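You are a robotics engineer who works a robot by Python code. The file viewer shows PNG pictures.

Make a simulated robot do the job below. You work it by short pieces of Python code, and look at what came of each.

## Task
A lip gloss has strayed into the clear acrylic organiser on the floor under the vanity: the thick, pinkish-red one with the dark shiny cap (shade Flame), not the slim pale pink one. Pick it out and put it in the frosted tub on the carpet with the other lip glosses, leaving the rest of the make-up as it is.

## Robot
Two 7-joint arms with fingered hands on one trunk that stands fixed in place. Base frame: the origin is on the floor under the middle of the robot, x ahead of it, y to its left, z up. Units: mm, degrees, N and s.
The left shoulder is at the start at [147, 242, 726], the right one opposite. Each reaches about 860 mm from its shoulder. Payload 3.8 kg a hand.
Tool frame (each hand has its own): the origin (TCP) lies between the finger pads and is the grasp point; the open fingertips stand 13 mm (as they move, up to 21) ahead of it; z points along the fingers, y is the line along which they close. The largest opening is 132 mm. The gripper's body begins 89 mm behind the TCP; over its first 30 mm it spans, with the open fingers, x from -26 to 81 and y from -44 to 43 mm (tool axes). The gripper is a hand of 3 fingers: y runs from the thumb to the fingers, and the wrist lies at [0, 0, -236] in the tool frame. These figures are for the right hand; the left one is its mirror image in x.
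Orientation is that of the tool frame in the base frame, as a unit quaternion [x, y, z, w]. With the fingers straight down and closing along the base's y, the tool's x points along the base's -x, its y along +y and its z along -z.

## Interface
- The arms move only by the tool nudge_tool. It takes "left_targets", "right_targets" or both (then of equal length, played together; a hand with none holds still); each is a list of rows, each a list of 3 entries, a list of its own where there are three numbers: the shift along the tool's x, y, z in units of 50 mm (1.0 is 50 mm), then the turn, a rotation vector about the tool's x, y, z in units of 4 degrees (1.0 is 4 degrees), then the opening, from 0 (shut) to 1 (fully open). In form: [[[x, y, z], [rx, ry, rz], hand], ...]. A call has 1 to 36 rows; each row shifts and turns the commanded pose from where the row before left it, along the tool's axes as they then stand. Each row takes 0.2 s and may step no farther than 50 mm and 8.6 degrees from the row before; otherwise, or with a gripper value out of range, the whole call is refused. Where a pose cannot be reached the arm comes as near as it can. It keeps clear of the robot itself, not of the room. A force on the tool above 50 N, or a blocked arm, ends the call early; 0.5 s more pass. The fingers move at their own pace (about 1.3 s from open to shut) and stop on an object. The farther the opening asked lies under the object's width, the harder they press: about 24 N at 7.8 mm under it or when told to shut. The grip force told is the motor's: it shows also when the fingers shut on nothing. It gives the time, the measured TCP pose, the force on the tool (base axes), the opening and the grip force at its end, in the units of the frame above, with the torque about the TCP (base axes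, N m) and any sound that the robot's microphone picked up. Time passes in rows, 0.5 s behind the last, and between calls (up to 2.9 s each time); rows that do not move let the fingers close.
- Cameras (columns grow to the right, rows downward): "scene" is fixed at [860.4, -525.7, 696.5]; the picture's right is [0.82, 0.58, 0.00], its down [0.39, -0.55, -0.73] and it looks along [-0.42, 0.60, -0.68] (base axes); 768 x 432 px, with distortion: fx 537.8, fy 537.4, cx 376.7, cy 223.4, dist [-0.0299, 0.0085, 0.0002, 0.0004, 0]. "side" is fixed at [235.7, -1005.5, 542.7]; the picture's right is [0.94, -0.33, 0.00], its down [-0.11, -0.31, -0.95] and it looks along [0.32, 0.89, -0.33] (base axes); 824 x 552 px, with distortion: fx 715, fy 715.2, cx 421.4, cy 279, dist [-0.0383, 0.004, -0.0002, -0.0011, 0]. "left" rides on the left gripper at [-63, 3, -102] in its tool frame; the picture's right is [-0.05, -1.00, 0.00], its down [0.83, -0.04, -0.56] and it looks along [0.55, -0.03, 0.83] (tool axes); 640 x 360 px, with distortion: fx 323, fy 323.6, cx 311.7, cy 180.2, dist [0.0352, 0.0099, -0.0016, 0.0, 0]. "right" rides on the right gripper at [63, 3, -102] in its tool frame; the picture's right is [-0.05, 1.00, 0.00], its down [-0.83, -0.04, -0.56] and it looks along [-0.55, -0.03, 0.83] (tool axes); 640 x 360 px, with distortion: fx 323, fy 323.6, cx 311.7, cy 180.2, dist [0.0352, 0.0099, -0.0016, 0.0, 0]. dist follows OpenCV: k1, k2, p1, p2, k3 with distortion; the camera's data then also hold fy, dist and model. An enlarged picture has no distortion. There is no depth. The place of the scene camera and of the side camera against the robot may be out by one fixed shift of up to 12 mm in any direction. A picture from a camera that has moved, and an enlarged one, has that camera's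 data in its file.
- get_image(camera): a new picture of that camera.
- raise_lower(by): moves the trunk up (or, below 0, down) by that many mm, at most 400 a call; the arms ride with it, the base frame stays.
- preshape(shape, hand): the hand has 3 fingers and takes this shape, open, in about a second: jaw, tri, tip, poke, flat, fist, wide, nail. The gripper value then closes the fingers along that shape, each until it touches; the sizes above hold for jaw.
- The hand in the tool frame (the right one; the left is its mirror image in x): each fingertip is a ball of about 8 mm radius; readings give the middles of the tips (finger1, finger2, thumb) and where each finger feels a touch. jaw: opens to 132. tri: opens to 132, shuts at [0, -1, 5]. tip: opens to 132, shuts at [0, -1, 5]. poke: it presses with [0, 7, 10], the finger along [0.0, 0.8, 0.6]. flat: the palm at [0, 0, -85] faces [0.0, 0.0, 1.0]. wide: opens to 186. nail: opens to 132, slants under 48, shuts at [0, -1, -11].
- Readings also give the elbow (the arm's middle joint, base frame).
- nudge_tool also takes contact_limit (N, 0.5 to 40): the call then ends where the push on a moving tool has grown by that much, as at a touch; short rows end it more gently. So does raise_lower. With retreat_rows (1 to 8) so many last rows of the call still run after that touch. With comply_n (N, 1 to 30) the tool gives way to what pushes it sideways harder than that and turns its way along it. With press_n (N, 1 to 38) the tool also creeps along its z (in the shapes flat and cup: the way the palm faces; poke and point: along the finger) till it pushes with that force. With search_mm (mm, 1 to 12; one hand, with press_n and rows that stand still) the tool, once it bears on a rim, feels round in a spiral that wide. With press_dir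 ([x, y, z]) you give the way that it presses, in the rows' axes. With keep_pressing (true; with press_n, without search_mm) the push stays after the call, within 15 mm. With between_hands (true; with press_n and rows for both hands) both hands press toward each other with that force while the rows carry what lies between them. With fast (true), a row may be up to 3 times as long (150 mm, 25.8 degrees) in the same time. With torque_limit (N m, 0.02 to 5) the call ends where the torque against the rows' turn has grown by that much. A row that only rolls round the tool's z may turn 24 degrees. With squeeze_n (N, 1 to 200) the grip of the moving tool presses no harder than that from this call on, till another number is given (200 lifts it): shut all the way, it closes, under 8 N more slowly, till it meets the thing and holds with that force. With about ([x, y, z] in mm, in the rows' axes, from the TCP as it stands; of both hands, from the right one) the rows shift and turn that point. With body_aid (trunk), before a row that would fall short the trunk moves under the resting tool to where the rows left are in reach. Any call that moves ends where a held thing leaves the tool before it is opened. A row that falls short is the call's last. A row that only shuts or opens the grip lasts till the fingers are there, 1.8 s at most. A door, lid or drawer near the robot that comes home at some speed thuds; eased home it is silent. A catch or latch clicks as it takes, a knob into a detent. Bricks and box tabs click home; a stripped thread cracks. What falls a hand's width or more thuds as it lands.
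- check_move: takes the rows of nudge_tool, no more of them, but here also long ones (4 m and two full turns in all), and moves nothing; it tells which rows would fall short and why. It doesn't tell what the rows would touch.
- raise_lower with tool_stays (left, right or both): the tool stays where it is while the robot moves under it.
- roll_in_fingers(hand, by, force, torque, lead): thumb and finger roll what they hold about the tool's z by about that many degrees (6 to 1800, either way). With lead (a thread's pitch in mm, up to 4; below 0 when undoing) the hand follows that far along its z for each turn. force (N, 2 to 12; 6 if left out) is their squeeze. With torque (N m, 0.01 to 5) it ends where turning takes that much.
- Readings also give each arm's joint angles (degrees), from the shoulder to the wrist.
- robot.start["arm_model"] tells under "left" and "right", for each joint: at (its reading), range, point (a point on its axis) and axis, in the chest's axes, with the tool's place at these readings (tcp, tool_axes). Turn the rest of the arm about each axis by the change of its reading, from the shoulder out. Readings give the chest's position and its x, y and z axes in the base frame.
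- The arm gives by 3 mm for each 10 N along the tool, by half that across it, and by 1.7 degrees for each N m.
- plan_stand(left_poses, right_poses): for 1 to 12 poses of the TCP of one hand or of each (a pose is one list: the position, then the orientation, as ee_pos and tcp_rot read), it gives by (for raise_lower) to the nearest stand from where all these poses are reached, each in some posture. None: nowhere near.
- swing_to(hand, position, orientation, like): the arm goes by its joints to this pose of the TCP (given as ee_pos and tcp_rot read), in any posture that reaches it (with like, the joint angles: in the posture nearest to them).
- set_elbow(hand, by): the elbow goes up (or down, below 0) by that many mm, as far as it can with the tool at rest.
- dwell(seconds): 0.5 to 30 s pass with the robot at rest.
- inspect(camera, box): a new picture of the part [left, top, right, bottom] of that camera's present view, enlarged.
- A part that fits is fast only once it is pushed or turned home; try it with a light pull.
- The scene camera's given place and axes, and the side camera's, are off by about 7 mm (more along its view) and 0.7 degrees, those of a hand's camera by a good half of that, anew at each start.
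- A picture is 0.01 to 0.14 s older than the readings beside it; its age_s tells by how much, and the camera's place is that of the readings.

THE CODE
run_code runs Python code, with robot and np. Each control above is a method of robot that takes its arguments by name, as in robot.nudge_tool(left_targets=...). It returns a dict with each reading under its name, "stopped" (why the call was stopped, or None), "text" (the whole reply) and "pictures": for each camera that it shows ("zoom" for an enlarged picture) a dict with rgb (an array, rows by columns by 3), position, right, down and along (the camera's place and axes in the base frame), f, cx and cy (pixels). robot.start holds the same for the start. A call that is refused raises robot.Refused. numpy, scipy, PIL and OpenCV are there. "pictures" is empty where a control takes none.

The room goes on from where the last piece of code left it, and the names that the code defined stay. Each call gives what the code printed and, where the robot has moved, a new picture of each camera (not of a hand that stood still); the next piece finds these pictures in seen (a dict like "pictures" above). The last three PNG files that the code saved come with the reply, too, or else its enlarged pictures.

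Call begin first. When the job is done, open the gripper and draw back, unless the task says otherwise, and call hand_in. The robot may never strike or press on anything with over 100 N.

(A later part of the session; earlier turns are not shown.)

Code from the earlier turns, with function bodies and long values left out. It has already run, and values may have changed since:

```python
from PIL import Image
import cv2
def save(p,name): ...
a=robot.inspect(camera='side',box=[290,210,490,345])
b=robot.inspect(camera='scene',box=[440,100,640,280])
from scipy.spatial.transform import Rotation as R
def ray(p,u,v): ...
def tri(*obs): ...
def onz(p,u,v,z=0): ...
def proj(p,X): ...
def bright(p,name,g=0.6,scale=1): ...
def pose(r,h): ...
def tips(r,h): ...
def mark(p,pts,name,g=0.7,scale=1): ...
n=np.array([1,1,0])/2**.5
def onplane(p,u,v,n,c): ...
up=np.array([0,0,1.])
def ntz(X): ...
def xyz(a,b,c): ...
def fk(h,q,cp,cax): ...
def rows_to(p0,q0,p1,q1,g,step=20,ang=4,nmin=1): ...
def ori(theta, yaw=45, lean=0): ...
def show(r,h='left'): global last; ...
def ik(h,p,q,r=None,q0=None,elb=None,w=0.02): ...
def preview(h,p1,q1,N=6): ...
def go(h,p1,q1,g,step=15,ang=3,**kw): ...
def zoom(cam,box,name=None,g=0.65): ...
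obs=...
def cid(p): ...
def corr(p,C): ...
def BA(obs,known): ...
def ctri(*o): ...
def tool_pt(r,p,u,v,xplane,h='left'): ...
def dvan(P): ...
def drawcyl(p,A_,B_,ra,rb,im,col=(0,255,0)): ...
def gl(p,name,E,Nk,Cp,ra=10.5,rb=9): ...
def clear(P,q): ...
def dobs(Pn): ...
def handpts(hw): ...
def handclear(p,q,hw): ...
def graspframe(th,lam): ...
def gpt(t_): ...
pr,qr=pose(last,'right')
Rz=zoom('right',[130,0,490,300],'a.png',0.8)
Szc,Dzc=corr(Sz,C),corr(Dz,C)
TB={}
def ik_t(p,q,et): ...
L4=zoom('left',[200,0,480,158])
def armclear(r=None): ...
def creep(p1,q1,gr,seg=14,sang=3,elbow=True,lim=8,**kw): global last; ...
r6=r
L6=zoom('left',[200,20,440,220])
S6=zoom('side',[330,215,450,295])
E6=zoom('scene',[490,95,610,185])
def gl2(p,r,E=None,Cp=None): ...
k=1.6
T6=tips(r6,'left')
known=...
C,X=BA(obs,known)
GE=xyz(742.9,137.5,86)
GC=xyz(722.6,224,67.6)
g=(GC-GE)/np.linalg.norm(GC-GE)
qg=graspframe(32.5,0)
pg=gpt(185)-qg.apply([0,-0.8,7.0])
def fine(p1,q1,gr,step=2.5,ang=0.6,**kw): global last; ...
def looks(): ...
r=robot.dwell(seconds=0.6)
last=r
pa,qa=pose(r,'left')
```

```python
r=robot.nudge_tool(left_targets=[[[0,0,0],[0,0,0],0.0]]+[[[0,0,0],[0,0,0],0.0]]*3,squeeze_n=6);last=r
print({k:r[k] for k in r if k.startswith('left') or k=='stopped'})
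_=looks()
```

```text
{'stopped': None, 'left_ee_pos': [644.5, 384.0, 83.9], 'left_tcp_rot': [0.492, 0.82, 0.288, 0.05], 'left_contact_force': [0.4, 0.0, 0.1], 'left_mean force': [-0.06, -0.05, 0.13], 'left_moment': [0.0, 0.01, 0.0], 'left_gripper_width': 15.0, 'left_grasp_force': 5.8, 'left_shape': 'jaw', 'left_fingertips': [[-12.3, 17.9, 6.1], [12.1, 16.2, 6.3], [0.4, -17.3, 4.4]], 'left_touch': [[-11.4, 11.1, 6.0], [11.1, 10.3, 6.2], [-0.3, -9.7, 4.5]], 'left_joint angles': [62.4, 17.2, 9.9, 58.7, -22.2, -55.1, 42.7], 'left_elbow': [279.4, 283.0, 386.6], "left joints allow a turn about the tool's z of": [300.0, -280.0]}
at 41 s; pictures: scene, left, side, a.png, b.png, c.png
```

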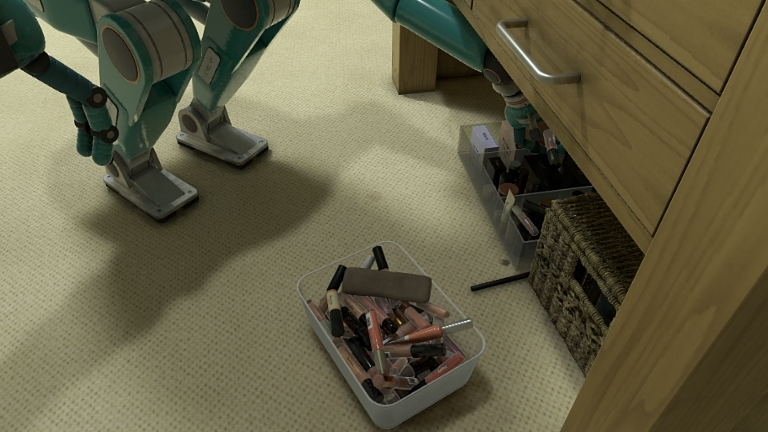

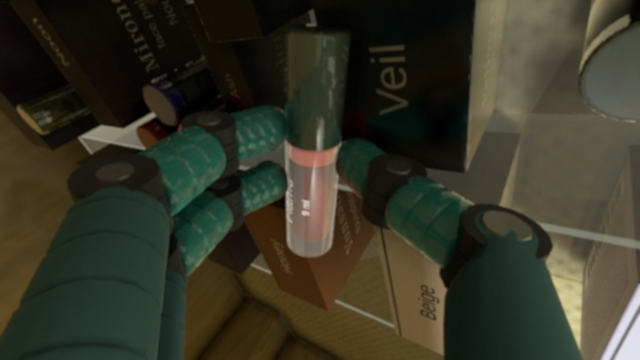

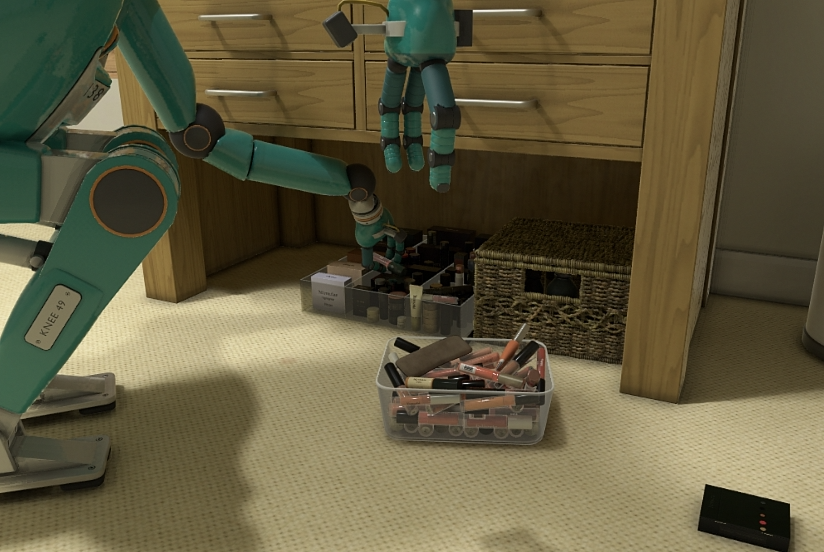

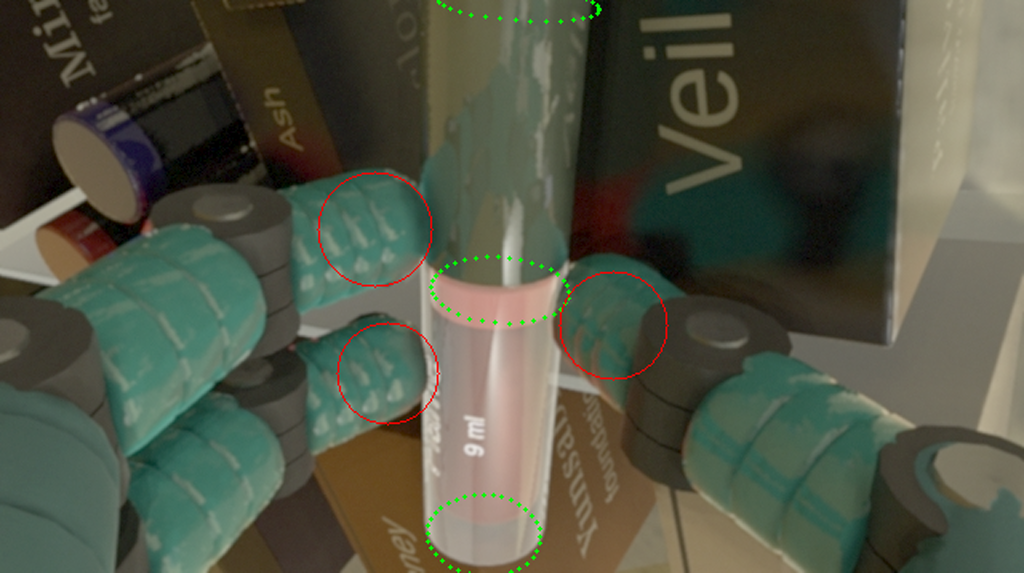

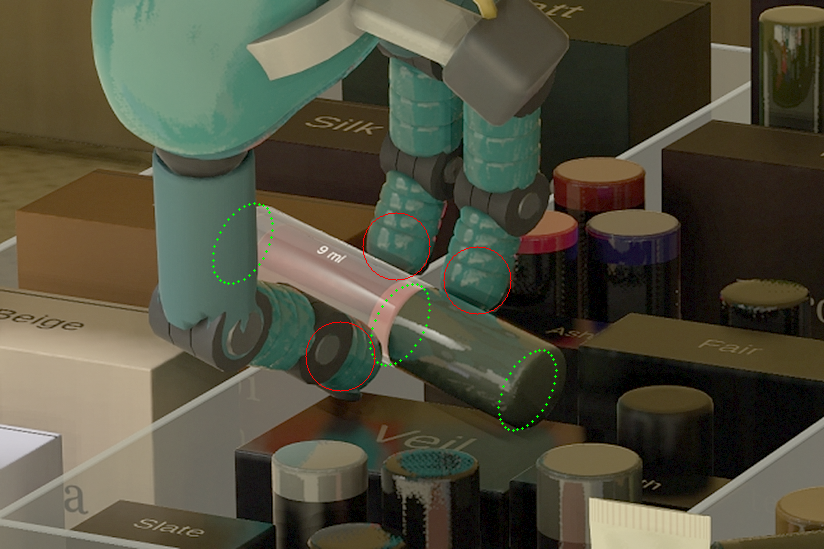

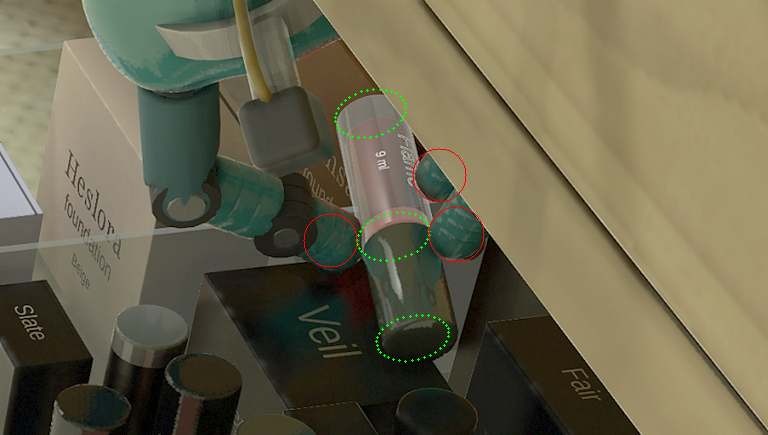

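```python
pa,qa=pose(last,'left')
held_E=qa.inv().apply(GE+n*1.0-pa);held_C=qa.inv().apply(GC+n*2.5-pa);print(held_E,held_C)
r=fine(xyz(723,186,103),graspframe(38,0),0.0,step=2.5,ang=0.7)
print(r.get('left_touch'),r['left_grasp_force'])
L=zoom('left',[200,40,440,260],'a.png');S=zoom('side',[335,220,445,295],'b.png')
```

```text
[48.7  0.2  9.4] [-41.7   1.8  10.7]
[720.7 187.2 104.1] err tool [-1.5 -0.7 -2.3] rot [ 0.1  0.6 -0.1] F [0.5, 0.2, -0.6] w 15.0 ({'upper': 55, 'elb': 39, 'fore': 24, 'wrist': 45, 'hand': 46}, array([376.6, -13.8, 382. ]))
[[-12.5, 11.7, 6.9], [11.1, 9.8, 5.8], [-0.2, -9.8, 5.5]] 6.4
at 44 s; pictures: scene, left, side, a.png, b.png
```

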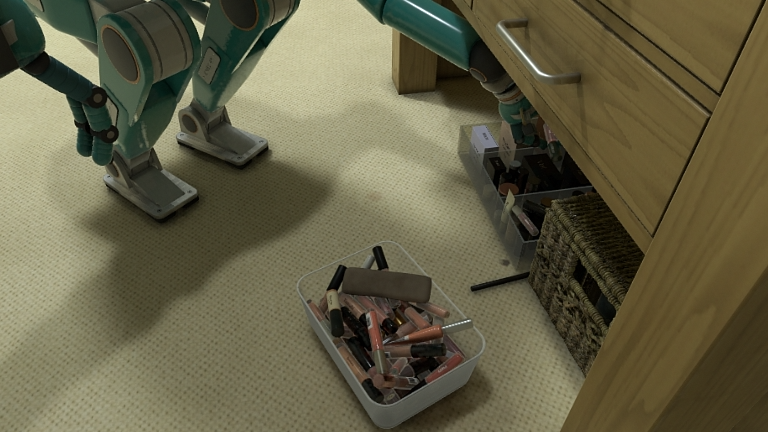

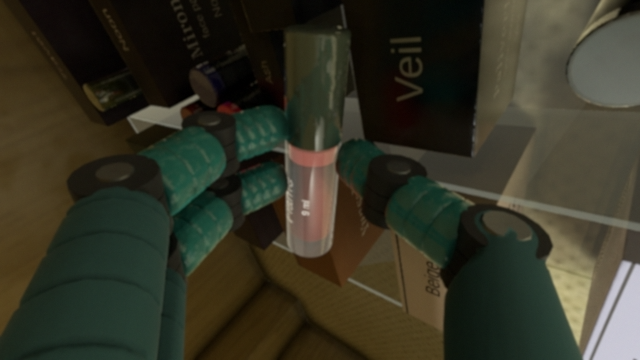

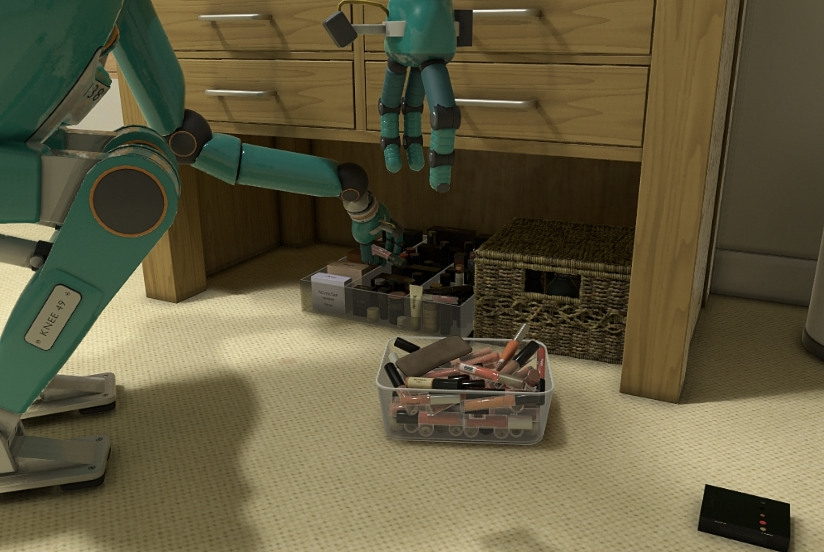

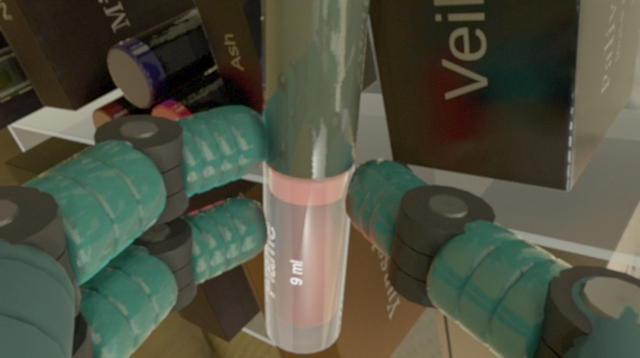

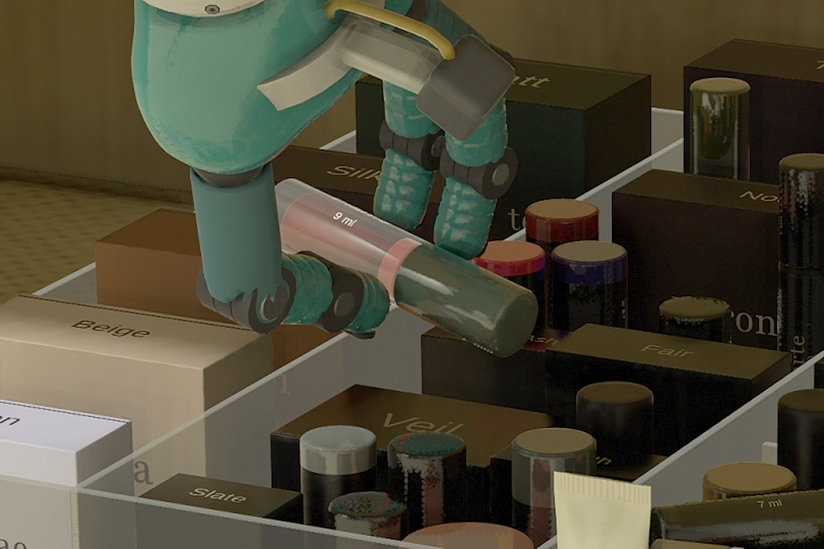

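```python
ok=creep(xyz(690,185,130),graspframe(45,0),0.0,seg=16)
if ok: ok=creep(xyz(625,190,155),graspframe(48,0),0.0,seg=20)
if ok: ok=creep(xyz(530,215,175),graspframe(48,0),0.0,seg=28)
print(last.get('left_touch'),last['left_grasp_force'],last['left_gripper_width'])
S=zoom('side',[290,210,490,345],'b.png');E=zoom('scene',[440,100,640,280],'c.png')
```

```text
1/3 [710.3 185.8 111.9] F[0.0, 1.1, -0.7] elb[361.9 -26.6 376.6] min 29 -> elb[361.9 -26.6 376.6] {'upper': 69, 'elb': 54, 'fore': 29, 'wrist': 43, 'hand': 44}
2/3 [701.2 185.3 121.6] F[-0.3, 0.8, -0.5] elb[348.6 -34.3 373. ] min 33 -> elb[348.9 -33.8 373.1] {'upper': 80, 'elb': 68, 'fore': 32, 'wrist': 39, 'hand': 40}
3/3 [691.4 184.7 130.4] F[-0.1, 0.0, -0.2] elb[336.7 -43.5 370.3] min 34 -> elb[336.7 -43.6 370.3] {'upper': 91, 'elb': 80, 'fore': 34, 'wrist': 36, 'hand': 37}
1/4 [675.4 186.3 136.2] F[0.1, 0.0, 0.0] elb[322.7 -49.5 368.1] min 33 -> elb[322.2 -49.2 368.1] {'upper': 103, 'elb': 95, 'fore': 36, 'wrist': 33, 'hand': 34}
2/4 [658.  188.3 141.9] F[0.4, -0.1, -0.6] elb[307.1 -51.5 366.6] min 33 -> elb[307.1 -51.5 366.6] {'upper': 116, 'elb': 111, 'fore': 37, 'wrist': 34, 'hand': 35}
3/4 [640.4 187.7 150.5] F[0.1, -0.2, 0.4] elb[292.2 -59.5 365.8] min 38 -> elb[292.  -58.7 365.7] {'upper': 128, 'elb': 126, 'fore': 41, 'wrist': 38, 'hand': 39}
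4/4 [624.1 190.5 154.2] F[0.3, 0.6, 0.3] elb[279.5 -60.4 365.6] min 49 -> elb[279.  -60.1 365.6] {'upper': 138, 'elb': 137, 'fore': 52, 'wrist': 49, 'hand': 49}
1/4 [600.7 197.1 160.1] F[0.5, 0.5, 0.3] elb[261.8 -59.2 366.2] min 60 -> elb[261.8 -59.2 366.2] {'upper': 150, 'elb': 152, 'fore': 68, 'wrist': 65, 'hand': 60}
2/4 [576.9 202.6 164.4] F[0.2, 1.1, 0.5] elb[247.8 -60.8 367.1] min 69 -> elb[247.8 -60.8 367.1] {'upper': 159, 'elb': 165, 'fore': 86, 'wrist': 83, 'hand': 69}
3/4 [555.2 208.  170. ] F[0.2, 1.2, -0.6] elb[237.3 -62.8 368.3] min 78 -> elb[237.3 -62.8 368.3] {'upper': 166, 'elb': 176, 'fore': 104, 'wrist': 101, 'hand': 78}
4/4 [531.6 215.7 173.5] F[0.6, 0.0, 0.0] elb[242.8 -70.9 367.9] min 90 -> elb[242.8 -70.9 367.9] {'upper': 163, 'elb': 179, 'fore': 127, 'wrist': 124, 'hand': 90}
[[-11.8, 9.9, 5.8], [11.5, 9.4, 5.8], [0.8, -11.0, 4.6]] 5.8 15.1
at 60 s; pictures: scene, left, side, b.png, c.png
```

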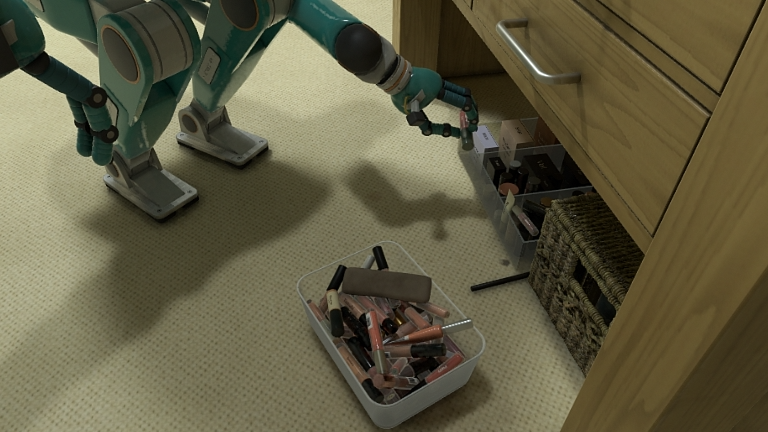

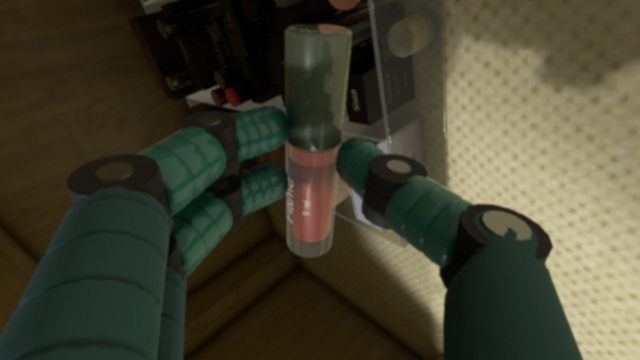

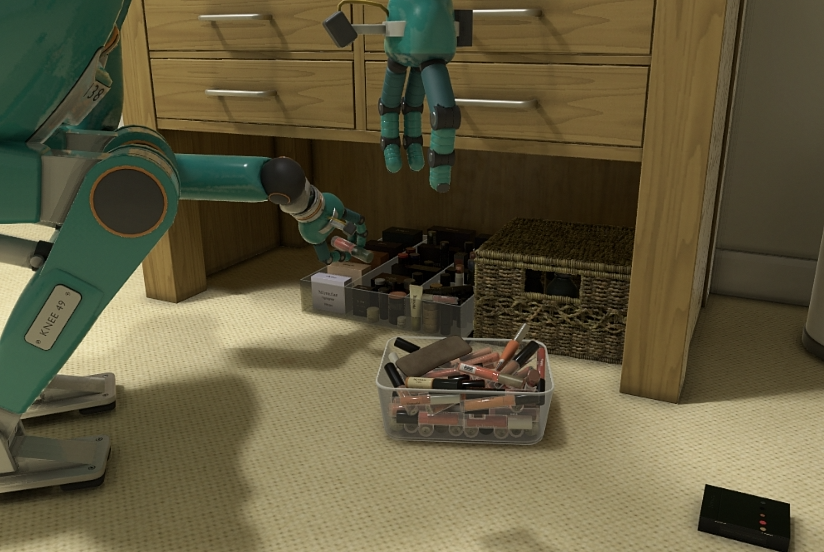

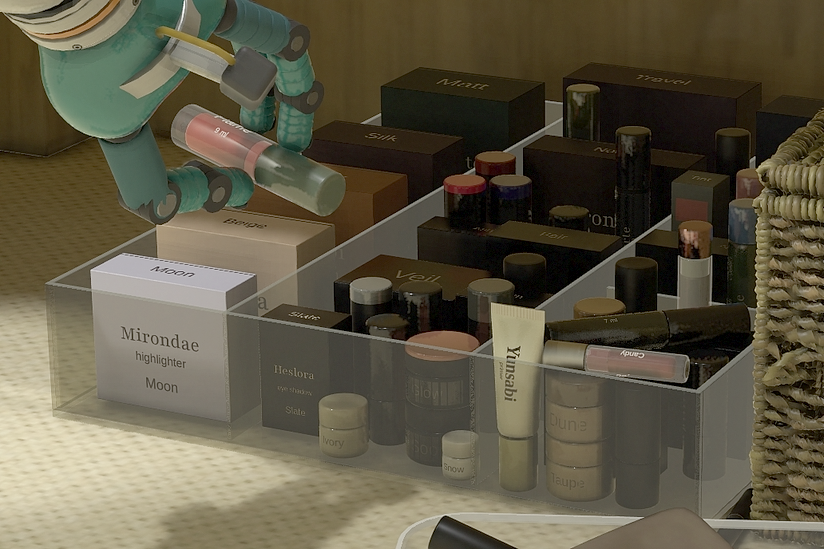

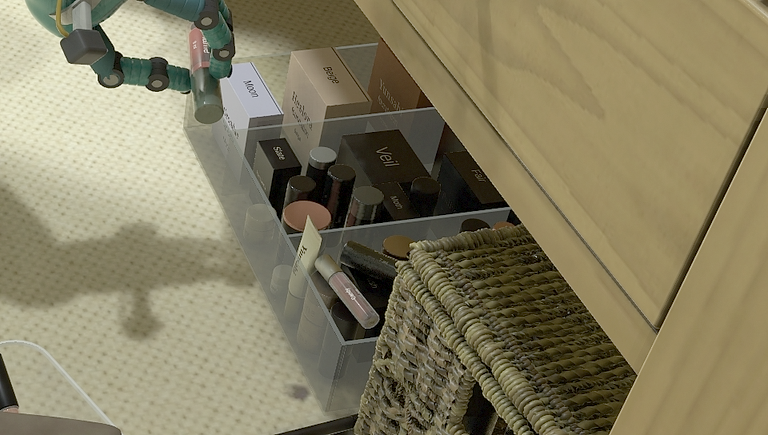

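```python
rv=[]
for P in ([470,-150,250],[520,-110,250],[500,-190,250]):
    r=go('right',np.array(P,float),qr,1.0,step=20)
    r=robot.dwell(seconds=0.5);last=r
    im=robot.get_image(camera='right')['pictures']['right']
    uv=np.array([proj(im,TB[k]) for k in ('rimA','rimB','rimC','rimD')])
    box=[max(0,uv[:,0].min()-10),max(0,uv[:,1].min()-10),min(640,uv[:,0].max()+10),min(360,uv[:,1].max()+10)]
    rv.append(zoom('right',[int(b) for b in box]))
r=go('right',np.array([450,-400,430.]),qr,0.6,step=20)
xs=np.arange(450,770,0.5);ys=np.arange(10,-280,-0.5);XX,YY=np.meshgrid(xs,ys)
def ortho(p,z):
    D=np.stack([XX,YY,np.full_like(XX,z)],-1)-p['position']
    w=D@p['along'];u=(D@p['right'])/w*p['f']+p['cx'];v=(D@p['down'])/w*p['f']+p['cy']
    return cv2.remap(np.asarray(p['rgb']).astype(np.uint8),u.astype(np.float32),v.astype(np.float32),cv2.INTER_LINEAR).astype(np.float32)
zs=np.arange(30,122,1.5);cost=[]
for z in zs:
    ims=[ortho(p,z) for p in rv+[Rz]]
    ims=[i_-cv2.GaussianBlur(i_,(0,0),14)*0.7 for i_ in ims]
    m=np.mean(ims,0);c=np.mean([np.minimum(np.abs(i_-m).mean(-1),25) for i_ in ims],0)
    cost.append(cv2.GaussianBlur(c,(0,0),6))
Hm=zs[np.argmin(cost,0)]
col=cv2.applyColorMap(np.clip((Hm-40)/70*255,0,255).astype(np.uint8),cv2.COLORMAP_JET)[...,::-1]
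D=np.stack([XX,YY,cv2.GaussianBlur(Hm,(0,0),3)],-1);p=rv[1];D=D-p['position'];w=D@p['along']
o=cv2.remap(np.asarray(p['rgb']).astype(np.uint8),((D@p['right'])/w*p['f']+p['cx']).astype(np.float32),((D@p['down'])/w*p['f']+p['cy']).astype(np.float32),cv2.INTER_LINEAR)
o=ortho(rv[0],78).astype(np.uint8)
both=np.hstack([(255*(o/255.)**0.8).astype(np.uint8),col]).copy()
for off in (0,640):
    for x in range(450,770,50): cv2.putText(both,str(x),(off+int((x-450)*2),12),0,0.4,(255,255,255));cv2.line(both,(off+int((x-450)*2),0),(off+int((x-450)*2),580),(255,255,255),1)
    for y in range(0,-280,-50): cv2.putText(both,str(y),(off+2,int((10-y)*2)-2),0,0.4,(255,255,255));cv2.line(both,(off,int((10-y)*2)),(off+640,int((10-y)*2)),(255,255,255),1)
Image.fromarray(both).save('a.png')
print('    ',list(range(500,740,12)))
for y in range(-30,-240,-10): print(y,[int(Hm[int((10-y)*2),int((x-450)*2)]) for x in range(500,740,12)])
bright(rv[1],'b.png',0.8,2)
```

```text
stopped None | pos [ 472.  -147.9  249. ] ntz [229.2 438.3 249. ] F [0.0, 0.3, 0.6] w 132.1 grip 0.2
  joints [72.0, 51.6, -46.3, 116.0, 48.2, -94.6, -22.3] elbow ntz [-54.3 533.2 481. ] wrist ntz [228.2 440.  484.6] shoulder [-51.6 288.6 691.3]
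  clear {'upper': 474, 'elb': 385, 'fore': 205, 'wrist': 202, 'hand': 199}
stopped None | pos [ 518.2 -110.7  249.3] ntz [288.1 444.7 249.3] F [-0.5, -0.4, -0.6] w 132.1 grip 0.1
  joints [79.4, 44.4, -47.6, 104.8, 48.6, -95.3, -25.1] elbow ntz [  0.8 525.7 478.6] wrist ntz [287.7 445.7 484.7] shoulder [-49.4 289.6 692.5]
  clear {'upper': 419, 'elb': 329, 'fore': 146, 'wrist': 143, 'hand': 139}
stopped None | pos [ 500.4 -189.9  252.2] ntz [219.6 488.1 252.2] F [0.3, 0.1, -0.1] w 132.1 grip 0.0
  joints [71.2, 56.8, -42.4, 112.7, 52.2, -90.9, -29.1] elbow ntz [-76.6 547.1 501.9] wrist ntz [218.3 489.9 487.8] shoulder [-51.7 288.5 691.2]
  clear {'upper': 494, 'elb': 404, 'fore': 215, 'wrist': 212, 'hand': 208}
stopped None | pos [ 450.5 -399.1  429.9] ntz [ 36.3 600.8 429.9] F [0.0, -0.4, -0.2] w 78.4 grip 0.0
  joints [48.7, 130.5, -29.8, 126.6, 106.6, -47.9, -56.5] elbow ntz [-179.6  529.1  859.1] wrist ntz [ 35.7 601.7 666.3] shoulder [-57.4 283.5 687.3]
  clear {'upper': 513, 'elb': 579, 'fore': 436, 'wrist': 433, 'hand': 389}
     [500, 512, 524, 536, 548, 560, 572, 584, 596, 608, 620, 632, 644, 656, 668, 680, 692, 704, 716, 728]
-30 [66, 30, 88, 91, 103, 73, 63, 57, 51, 60, 52, 75, 88, 82, 81, 87, 49, 57, 43, 54]
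-40 [87, 87, 117, 81, 58, 90, 85, 73, 81, 69, 84, 88, 91, 99, 85, 63, 66, 57, 66, 66]
-50 [30, 97, 100, 90, 73, 55, 106, 103, 93, 88, 87, 37, 52, 30, 81, 102, 91, 60, 55, 46]
-60 [30, 82, 114, 99, 84, 72, 72, 75, 90, 88, 90, 76, 42, 40, 30, 82, 93, 84, 102, 73]
-70 [84, 91, 54, 114, 69, 45, 88, 90, 103, 103, 94, 81, 60, 87, 66, 82, 81, 52, 40, 30]
-80 [87, 63, 60, 70, 79, 51, 30, 105, 81, 30, 58, 52, 100, 69, 69, 78, 64, 57, 31, 37]
-90 [69, 36, 67, 40, 79, 52, 121, 106, 61, 42, 73, 63, 121, 57, 60, 88, 75, 63, 49, 54]
-100 [75, 45, 72, 51, 30, 45, 30, 40, 72, 55, 51, 54, 67, 121, 115, 102, 91, 81, 69, 54]
-110 [81, 43, 79, 61, 43, 46, 67, 49, 63, 60, 63, 58, 60, 94, 78, 69, 57, 42, 45, 33]
-120 [84, 43, 90, 70, 72, 61, 72, 66, 61, 54, 60, 42, 115, 72, 85, 75, 70, 109, 114, 103]
-130 [72, 60, 69, 69, 58, 60, 63, 85, 73, 42, 30, 67, 121, 111, 100, 94, 97, 109, 100, 94]
-140 [64, 61, 76, 55, 63, 69, 66, 66, 88, 75, 78, 36, 112, 100, 87, 102, 93, 87, 112, 102]
-150 [30, 48, 76, 67, 66, 63, 75, 69, 46, 84, 82, 70, 93, 76, 45, 30, 94, 103, 112, 103]
-160 [57, 55, 72, 121, 79, 70, 70, 69, 48, 91, 100, 87, 67, 52, 37, 91, 114, 106, 97, 105]
-170 [61, 60, 58, 121, 88, 121, 67, 64, 70, 102, 88, 81, 85, 99, 87, 93, 99, 118, 108, 100]
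-180 [82, 61, 63, 61, 96, 79, 99, 76, 69, 69, 82, 64, 46, 81, 121, 111, 100, 90, 87, 85]
-190 [52, 84, 82, 70, 70, 79, 54, 81, 67, 49, 30, 87, 58, 88, 76, 102, 91, 79, 70, 57]
-200 [121, 103, 82, 84, 85, 69, 70, 45, 64, 66, 66, 60, 87, 102, 82, 99, 87, 76, 64, 55]
-210 [33, 121, 85, 81, 84, 84, 84, 70, 57, 58, 63, 63, 81, 85, 87, 100, 90, 90, 97, 81]
-220 [30, 121, 99, 82, 78, 64, 84, 84, 82, 67, 88, 69, 64, 72, 87, 120, 121, 97, 82, 82]
-230 [81, 121, 100, 84, 58, 49, 39, 121, 115, 84, 82, 64, 54, 67, 121, 114, 118, 109, 103, 81]
at 71 s; pictures: scene, side, a.png, b.png
```

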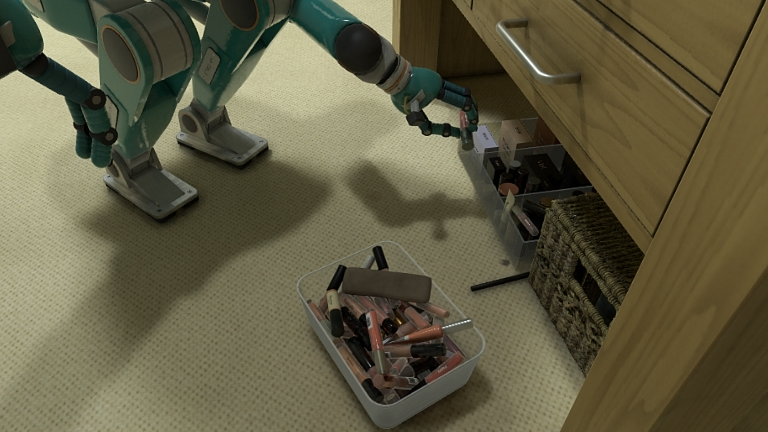

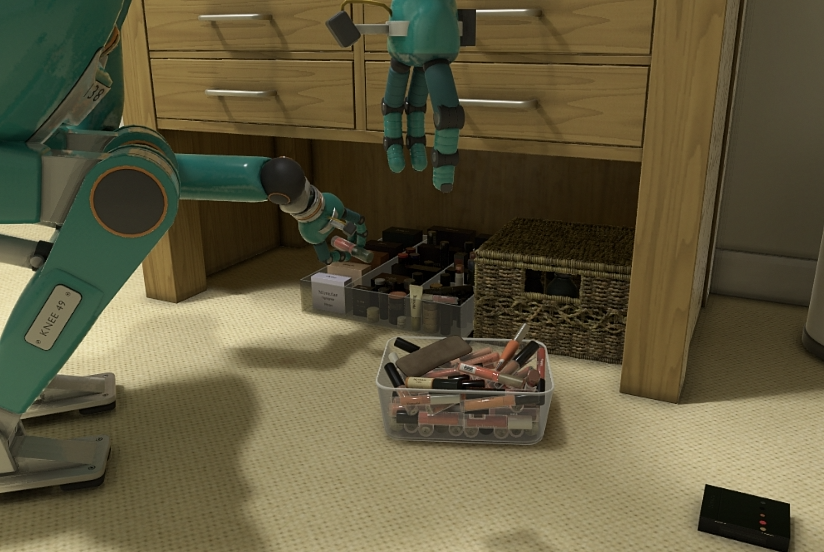

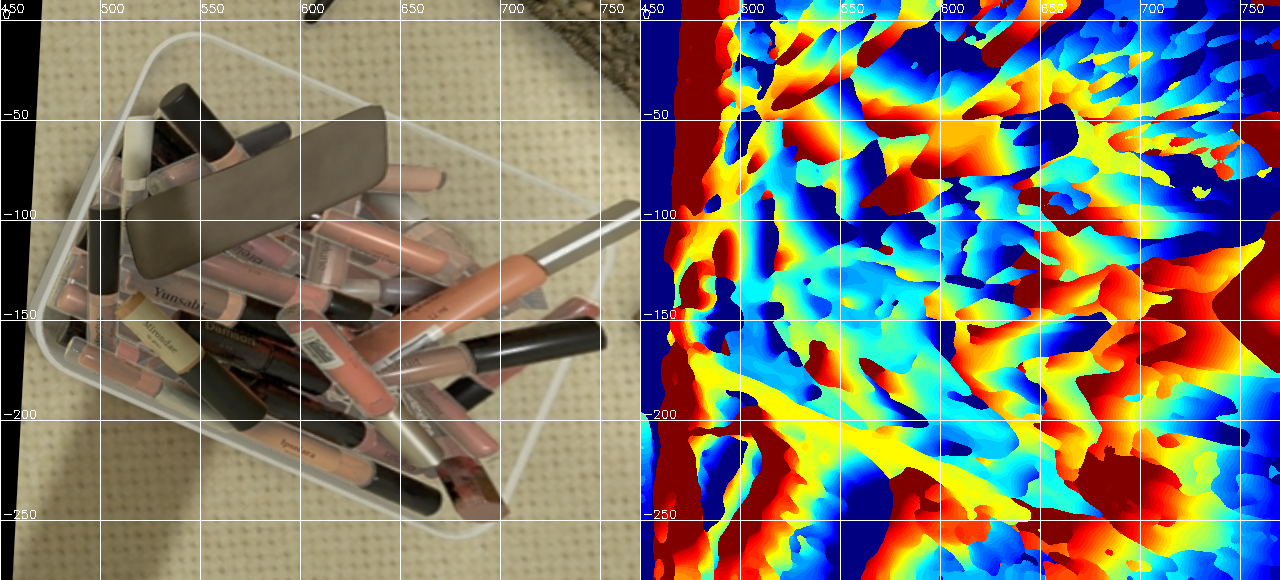

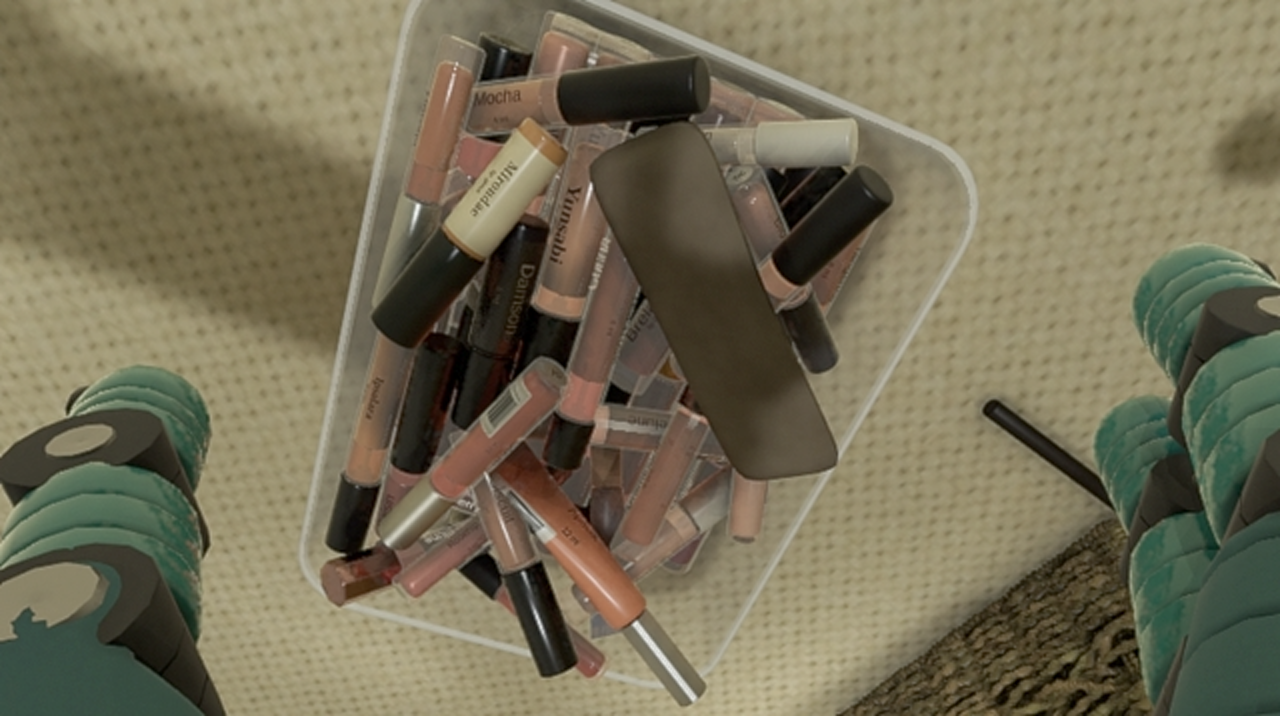

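```python
def placeframe(gdir,th,lam):
    a=np.radians(gdir);x=np.array([np.cos(a),np.sin(a),0]);d=np.array([np.sin(a),-np.cos(a),0])
    # lam: clear end (tool +x) raised by lam ; th: turn about the gloss axis
    x2=np.cos(np.radians(lam))*x+np.sin(np.radians(lam))*up;u=np.cross(d,x2);u*=np.sign(u[2])
    z=np.sin(np.radians(th))*d-np.cos(np.radians(th))*u;y=np.cos(np.radians(th))*d+np.sin(np.radians(th))*u
    M=np.array([np.cross(y,z),y,z]).T
    assert M[:,0]@x2>0.99
    return R.from_matrix(M)
pa,qa=pose(last,'left')
for gd in (20,30):
  for th in (20,30,38):
    for lam in (0,8,15):
        q=placeframe(gd,th,lam);p=np.array([622,-117,97.])-q.apply([3.5,1,9])
        x,e,P=ik('left',p,q,q0=[80,-10,-10,30,0,-40,100])
        print(gd,th,lam,round(e,1),x,'dist',np.linalg.norm(P[5]-P[1]).round(),min(clear(P,q).values()))
S7=zoom('scene',[345,270,465,370],'a.png',0.8);D7=zoom('side',[425,325,535,395],'b.png',0.8)
```

```text
20 20 0 0.3 [ 91.4  -5.   -7.9  24.6  15.3 -51.2 -44.4] dist 618.0 78
20 20 8 0.1 [ 83.4  -5.5 -13.2  37.5   6.  -51.4 -37.7] dist 606.0 98
20 20 15 0.1 [ 79.1  -6.  -17.2  42.9  -2.4 -49.2 -32.1] dist 599.0 110
20 30 0 0.1 [ 82.3  -2.   -8.7  37.3  24.9 -49.1 -52.3] dist 606.0 79
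20 30 8 0.1 [ 76.7  -2.5 -13.   45.5  16.4 -45.8 -47.2] dist 595.0 96
20 30 15 0.0 [ 73.2  -2.8 -16.6  49.6   8.2 -41.9 -42.4] dist 588.0 107
20 38 0 0.1 [ 78.4  -0.3  -7.9  40.   35.6 -44.8 -62. ] dist 603.0 78
20 38 8 0.0 [ 73.6  -0.7 -11.7  47.   28.1 -40.2 -58.4] dist 592.0 94
20 38 15 0.0 [ 70.4  -0.9 -14.9  50.6  20.9 -35.2 -54.9] dist 586.0 104
30 20 0 0.2 [ 87.6  -5.4 -10.4  31.2  10.8 -51.9 -30.3] dist 613.0 89
30 20 8 0.1 [ 82.7  -6.5 -15.1  38.3   0.5 -51.2 -23.2] dist 605.0 105
30 20 15 0.1 [ 79.9  -7.4 -18.8  40.9  -9.  -49.6 -16.7] dist 602.0 117
30 30 0 0.1 [ 78.5  -2.5 -11.9  43.4  18.2 -47.2 -36.5] dist 598.0 92
30 30 8 0.0 [ 74.9  -3.3 -16.1  48.1   7.7 -44.3 -30. ] dist 590.0 105
30 30 15 0.0 [ 72.6  -3.9 -19.6  49.9  -2.6 -41.4 -23.4] dist 587.0 115
30 38 0 0.0 [ 74.   -0.8 -11.8  46.9  27.2 -40.9 -44.6] dist 592.0 94
30 38 8 0.0 [ 70.8  -1.4 -15.7  50.8  16.6 -36.6 -38.5] dist 585.0 106
30 38 15 0.0 [ 68.8  -1.9 -19.   52.4   5.7 -32.8 -31.7] dist 582.0 114
at 71 s; pictures: a.png, b.png
```

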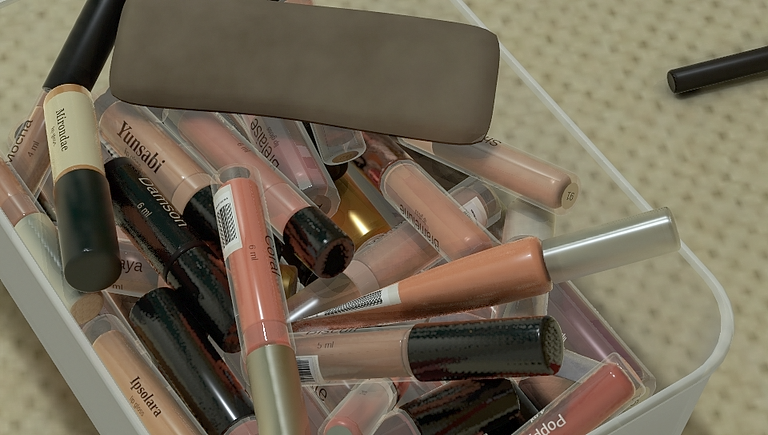

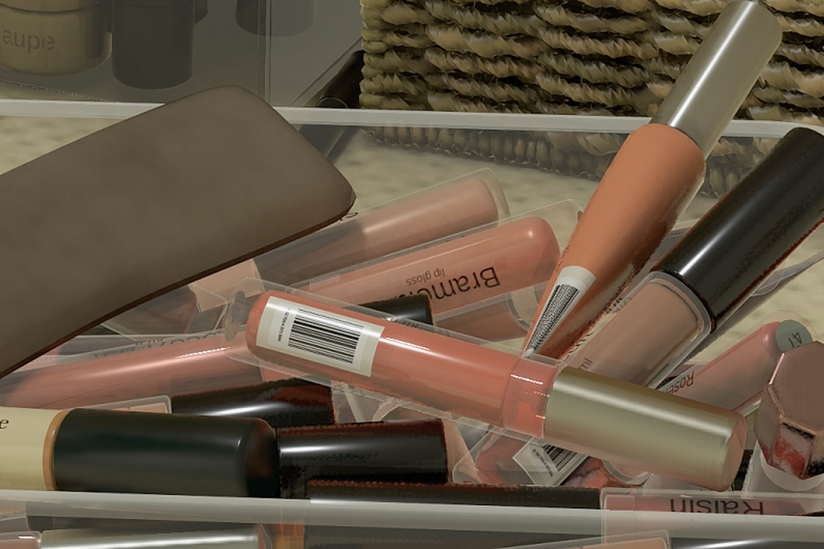

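```python
S7c,D7c=corr(S7,C),corr(D7,C);v1=rv[1]
o2={'pinkcapend':[(S7c,335,256),(D7c,432,325),(v1,565/2,460/2)],'pinkneck':[(S7c,297,218),(v1,575/2,412/2)],'pinknear':[(S7c,195,125),(v1,615/2,262/2)],
'bramfar':[(S7c,478,245),(D7c,565,240),(v1,633/2,545/2)],'bramneck':[(S7c,398,175),(v1,688/2,420/2)],
'coralend':[(S7c,238,180),(D7c,240,322),(v1,548/2,372/2)],'coralneck':[(S7c,268,345),(D7c,548,402),(v1,445/2,490/2)],
'case4':[(S7c,487,140),(D7c,352,203),(v1,742/2,475/2)],'case3':[(S7c,495,32),(D7c,245,90),(v1,832/2,465/2)],'case2':[(S7c,115,97),(v1,593/2,165/2)],'case1':[(Szc,292,90),(v1,695/2,128/2)],
'orneck':[(S7c,545,260),(D7c,675,135),(v1,628/2,622/2)],'orlabel':[(S7c,393,298),(D7c,572,272),(v1,545/2,535/2)],'breend':[(S7c,327,198),(v1,635/2,378/2)],'peach':[(S7c,568,194),(D7c,495,195),(v1,742/2,535/2)]}
for k,o in o2.items(): TB[k],e=tri(*o);print(k,TB[k],e)
```

```text
pinkcapend [ 630.  -147.4   81.2] [1.7, 2.6, 2.2]
pinkneck [ 609.6 -140.8   77.3] [0.4, 0.4]
pinknear [ 556.1 -123.2   70. ] [1.0, 1.0]
bramfar [ 668.4 -123.5   85.1] [2.2, 3.4, 1.8]
bramneck [622.4 -99.3  64.9] [0.3, 0.3]
coralend [ 589.7 -146.9   88.9] [0.3, 1.9, 2.1]
coralneck [ 634.7 -192.    87.3] [1.6, 1.4, 1.0]
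case4 [643.4 -78.7  76.6] [0.6, 1.4, 1.8]
case3 [629.3 -49.1  93.1] [1.2, 2.6, 1.7]
case2 [ 524.7 -127.8   68. ] [0.7, 0.7]
case1 [510.4 -97.1  85.7] [2.3, 2.3]
orneck [ 692.5 -126.7  103.8] [1.1, 2.6, 2.2]
orlabel [ 656.7 -156.6   91.9] [1.8, 2.4, 2.0]
breend [ 605.9 -118.4   60.5] [0.1, 0.1]
peach [675.9 -78.9  72.7] [0.7, 2.2, 2.0]
at 71 s; pictures: none, as the robot has not moved
```

```python
def ext(a,b,ea=0,eb=0):
    a=np.array(a,float);b=np.array(b,float);u=(b-a)/np.linalg.norm(b-a);return a-u*ea,b+u*eb
caps={'pink':(*ext(TB['pinknear'],TB['pinkcapend'],15,-6),8.5),'bram':(*ext(TB['bramneck'],TB['bramfar'],30,-4),9.5),
'coral':(*ext(TB['coralend'],TB['coralneck'],-5,35),9),'orange':(*ext(TB['orlabel'],TB['orneck'],40,35),10.5),'peach':(np.array([600,-70,58.]),TB['peach'],9),
'yun':(np.array([515,-135,60.]),np.array([605,-160,66.]),9),'bre':(np.array([540,-98,60.]),TB['breend'],9),'mir':(TB['mir1'],TB['mir2'],11)}
casepts=np.array([(TB['case2']*(1-a)+TB['case4']*a)*(1-b)+(TB['case1']*(1-a)+TB['case3']*a)*b for a in np.linspace(0,1,50) for b in np.linspace(0,1,16)])
def dpile(Pw):
    d={}
    for k,(a,b,rr) in caps.items():
        u=b-a;s=np.clip((Pw-a)@u/(u@u),0,1);d[k]=np.linalg.norm(Pw-a-s[:,None]*u,axis=1)-rr
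    d['case']=np.linalg.norm(Pw[:,None]-casepts[None],axis=2).min(1)-1.5
    return d
hE=np.array([48.5,0.5,8.]);hC=np.array([-42,0.8,8.5]);hM=(hE+hC)/2
GP=np.array([hC+(hE-hC)*s for s in np.linspace(0.07,0.93,14)])
def pileclear(p,q,hw=22):
    H=np.vstack([handpts(hw),[[0,-hw-3,11,5],[12,hw+4,11,4],[-12,hw+4,11,4]]]);a={k:(v-H[:,3]).min() for k,v in dpile(p+q.apply(H[:,:3])).items()}
    b={k:(v-10.4).min() for k,v in dpile(p+q.apply(GP)).items()}
    return a,b
res=[]
for gd in (-18,-12,-5):
  for th in (15,22,30):
    for lam in (12,18,24):
        q=placeframe(gd,th,lam)
        for cx,cy in ((616,-122),(620,-122),(616,-119)):
            z=112.
            while z>75:
                a,b=pileclear(np.array([cx,cy,z-1])-q.apply(hM),q)
                if min(a.values())<2 or min(b.values())<1: break
                z-=1
            p=np.array([cx,cy,z])-q.apply(hM)
            dist=np.linalg.norm(p+q.apply([0,0,-236])-np.array([158,238,689.]))
            res.append((z,gd,th,lam,cx,cy,round(dist),min(a,key=a.get),round(min(a.values()),1),min(b,key=b.get),round(min(b.values()),1)))
for r_ in sorted([r_ for r_ in res if r_[6]<=616])[:16]: print(r_)
```

```text
(97.0, -5, 22, 12, 616, -119, 616, 'coral', np.float64(1.4), 'pink', np.float64(1.4))
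(98.0, -18, 22, 18, 616, -122, 615, 'coral', np.float64(1.4), 'case', np.float64(2.3))
(98.0, -18, 22, 18, 616, -119, 614, 'coral', np.float64(3.7), 'case', np.float64(0.9))
(98.0, -12, 22, 18, 616, -119, 608, 'coral', np.float64(1.9), 'case', np.float64(2.4))
(98.0, -12, 30, 18, 616, -119, 613, 'bram', np.float64(1.2), 'case', np.float64(2.4))
(99.0, -18, 15, 18, 616, -119, 611, 'coral', np.float64(1.8), 'case', np.float64(1.8))
(99.0, -12, 22, 18, 620, -122, 612, 'coral', np.float64(1.7), 'pink', np.float64(2.0))
(99.0, -12, 22, 24, 616, -119, 597, 'coral', np.float64(1.4), 'case', np.float64(0.4))
(99.0, -12, 30, 18, 616, -122, 614, 'bram', np.float64(1.9), 'pink', np.float64(1.3))
(99.0, -12, 30, 24, 616, -119, 603, 'bram', np.float64(1.8), 'case', np.float64(0.4))
(99.0, -5, 22, 12, 616, -122, 616, 'coral', np.float64(1.6), 'pink', np.float64(1.1))
(100.0, -18, 22, 24, 616, -122, 603, 'coral', np.float64(1.6), 'case', np.float64(1.0))
(100.0, -18, 22, 24, 620, -122, 605, 'coral', np.float64(2.0), 'case', np.float64(1.7))
(100.0, -18, 30, 24, 616, -122, 611, 'bram', np.float64(1.6), 'case', np.float64(1.0))
(100.0, -12, 22, 18, 616, -122, 608, 'coral', np.float64(1.5), 'pink', np.float64(2.0))
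(100.0, -12, 30, 18, 620, -122, 616, 'bram', np.float64(1.3), 'pink', np.float64(2.6))
at 71 s; pictures: none, as the robot has not moved
```

```python
qp=placeframe(-14,22,17);pp=np.array([617,-121,99.])-qp.apply(hM);print(pp,[ {k:round(v,1) for k,v in d.items() if v<8} for d in pileclear(pp,qp)])
WP=[(xyz(450,260,215),ori(32,20)),(np.array([555,10,220.]),ori(22,-45,0)),(pp+[0,0,75],qp),(pp,qp)]
p0,q0=pose(last,'left');rows=[];x=None
for p1,q1 in WP:
    rv_=(q0.inv()*q1).as_rotvec()
    for s in (0.33,0.66,1):
        q=q0*R.from_rotvec(rv_*s);x,e,P=ik('left',p0+(p1-p0)*s,q,q0=x);print(round(e,1),x,P[3],P[5],min(clear(P,q).values()))
    rows+=rows_to(p0,q0,p1,q1,0.0,40,8);p0,q0=p1,q1
print(len(rows));print(robot.check_move(left_targets=rows)['text'])
```

```text
[ 612.8 -116.1  105.1] [{'bram': np.float64(5.5), 'coral': np.float64(2.8)}, {'pink': np.float64(4.3), 'orange': np.float64(6.1), 'bre': np.float64(7.8), 'case': np.float64(5.3)}]
0.0 [ 39.5   9.1 -20.4 104.5 -40.1 -78.7  58.5] [135.  255.4 364.9] [389.5  98.4 359.6] 82
0.0 [ 39.6   9.3 -21.5 110.1 -32.7 -82.   54.3] [135.2 255.9 364.9] [385.8  94.5 388.6] 79
0.0 [ 40.2   9.1 -22.1 114.7 -25.2 -85.5  51. ] [138.6 254.2 364.6] [384.3  91.5 415.4] 80
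0.0 [ 43.2   7.7 -19.4 113.1 -14.9 -82.5  28.2] [155.1 243.5 363.7] [405.6  91.5 423.7] 75
0.0 [ 48.9   5.8 -15.7 108.6  -3.6 -83.5   5. ] [186.1 226.9 365. ] [441.9  87.2 431.8] 55
0.0 [ 57.5   3.8 -12.2  99.7   6.7 -87.4 -17.1] [232.4 205.  373.3] [492.3  72.6 439.1] 30
0.0 [ 62.1   2.4 -13.1  90.2   9.6 -80.8 -36. ] [254.7 189.9 381. ] [513.7  46.  421.7] 36
0.0 [ 68.2   0.5 -13.   78.3  13.1 -74.7 -56.2] [283.2 170.2 394.4] [540.2  17.8 405.2] 43
0.0 [ 77.   -1.9 -11.7  61.9  17.1 -68.  -78.5] [320.1 143.7 419.3] [572.  -14.6 389.6] 52
0.1 [ 77.8  -2.1 -11.5  55.8  17.8 -62.9 -80.3] [323.5 141.6 421.9] [572.  -14.6 364.9] 68
0.1 [ 79.3  -2.4 -11.   48.4  18.9 -57.3 -82.4] [329.8 137.7 427. ] [572.  -14.6 340.1] 79
0.1 [ 82.2  -2.9 -10.1  38.4  20.7 -50.5 -85.4] [341.  130.8 436.9] [571.9 -14.6 314.6] 85
22
every row is in reach
left fingertips at the last pose, as now bent (base frame): [[594.0, -131.0, 102.0], [616.0, -136.0, 110.0], [616.0, -105.0, 95.0]]
at 71 s; pictures: scene, side
```

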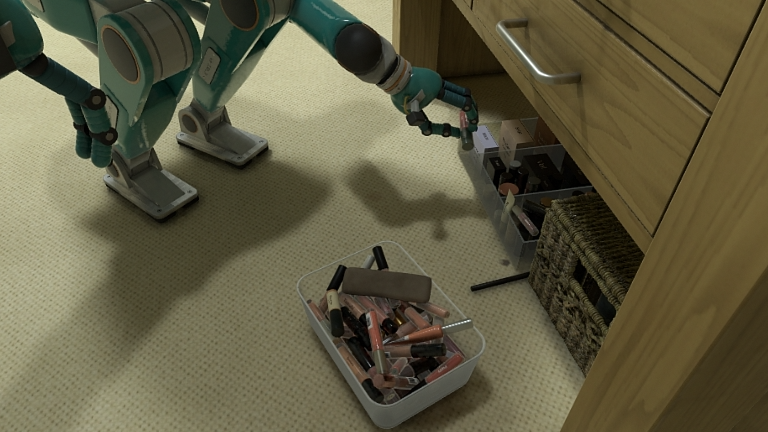

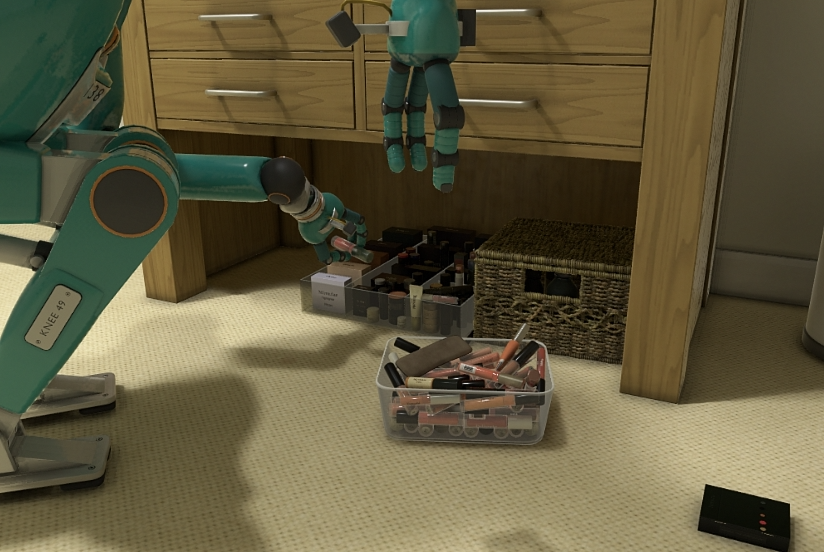

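```python
def legs(p1,q1,gr,N):
    global last
    p0,q0=pose(last,'left');rv_=(q0.inv()*q1).as_rotvec()
    for i in range(1,N+1):
        pa,qa=pose(last,'left')
        r=robot.nudge_tool(left_targets=rows_to(pa,qa,p0+(p1-p0)*i/N,q0*R.from_rotvec(rv_*i/N),gr,10,3));last=r
        c,e=armclear();print(np.array(r['left_ee_pos']),r['left_gripper_width'],r['left_grasp_force'],e,c)
        if r['stopped']: print(r['text']);return False
        if min(c['upper'],c['elb'],c['fore'])<45:
            last=robot.set_elbow(hand='left',by=-30);c,e=armclear();print('   elbow',e,c)
        if min(c.values())<20: return False
    return True
ok=legs(xyz(445,260,200),ori(32,20),0.0,2)
if ok: ok=legs(np.array([530,-5,195.]),ori(24,-45),0.0,3)
if ok: ok=legs(pp+[0,0,70],qp,0.0,3)
```

```text
[509.4 176.  186.3] 15.1 6.0 [247.9 -80.6 368.1] {'upper': 159, 'elb': 173, 'fore': 114, 'wrist': 111, 'hand': 88}
[500.6 129.7 201.7] 16.1 6.2 [248.2 -74.  367.8] {'upper': 159, 'elb': 169, 'fore': 105, 'wrist': 102, 'hand': 91}
[509.8  86.4 200. ] 16.0 6.3 [284.8 -73.4 365.8] {'upper': 133, 'elb': 143, 'fore': 97, 'wrist': 94, 'hand': 93}
[520.4  39.4 196.4] 15.8 6.1 [329.1 -51.  368.1] {'upper': 98, 'elb': 110, 'fore': 83, 'wrist': 80, 'hand': 81}
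[529.3  -4.1 194.2] 15.8 5.7 [369.4 -15.7 378.5] {'upper': 62, 'elb': 72, 'fore': 64, 'wrist': 61, 'hand': 62}
[559.  -42.8 188.2] 15.8 6.0 [395.8  24.1 394.2] {'upper': 34, 'elb': 42, 'fore': 59, 'wrist': 59, 'hand': 60}
   elbow [334.2  27.6 379.3] {'upper': 92, 'elb': 98, 'fore': 62, 'wrist': 59, 'hand': 60}
[584.3 -78.9 181.3] 15.8 5.9 [362.8  65.4 397.3] {'upper': 63, 'elb': 69, 'fore': 60, 'wrist': 57, 'hand': 58}
[ 612.2 -116.2  176.1] 15.9 5.8 [379.6 118.8 429.2] {'upper': 39, 'elb': 44, 'fore': 54, 'wrist': 53, 'hand': 54}
   elbow [354.  121.  423.5] {'upper': 65, 'elb': 68, 'fore': 56, 'wrist': 53, 'hand': 54}
at 87 s; pictures: scene, left, side
```

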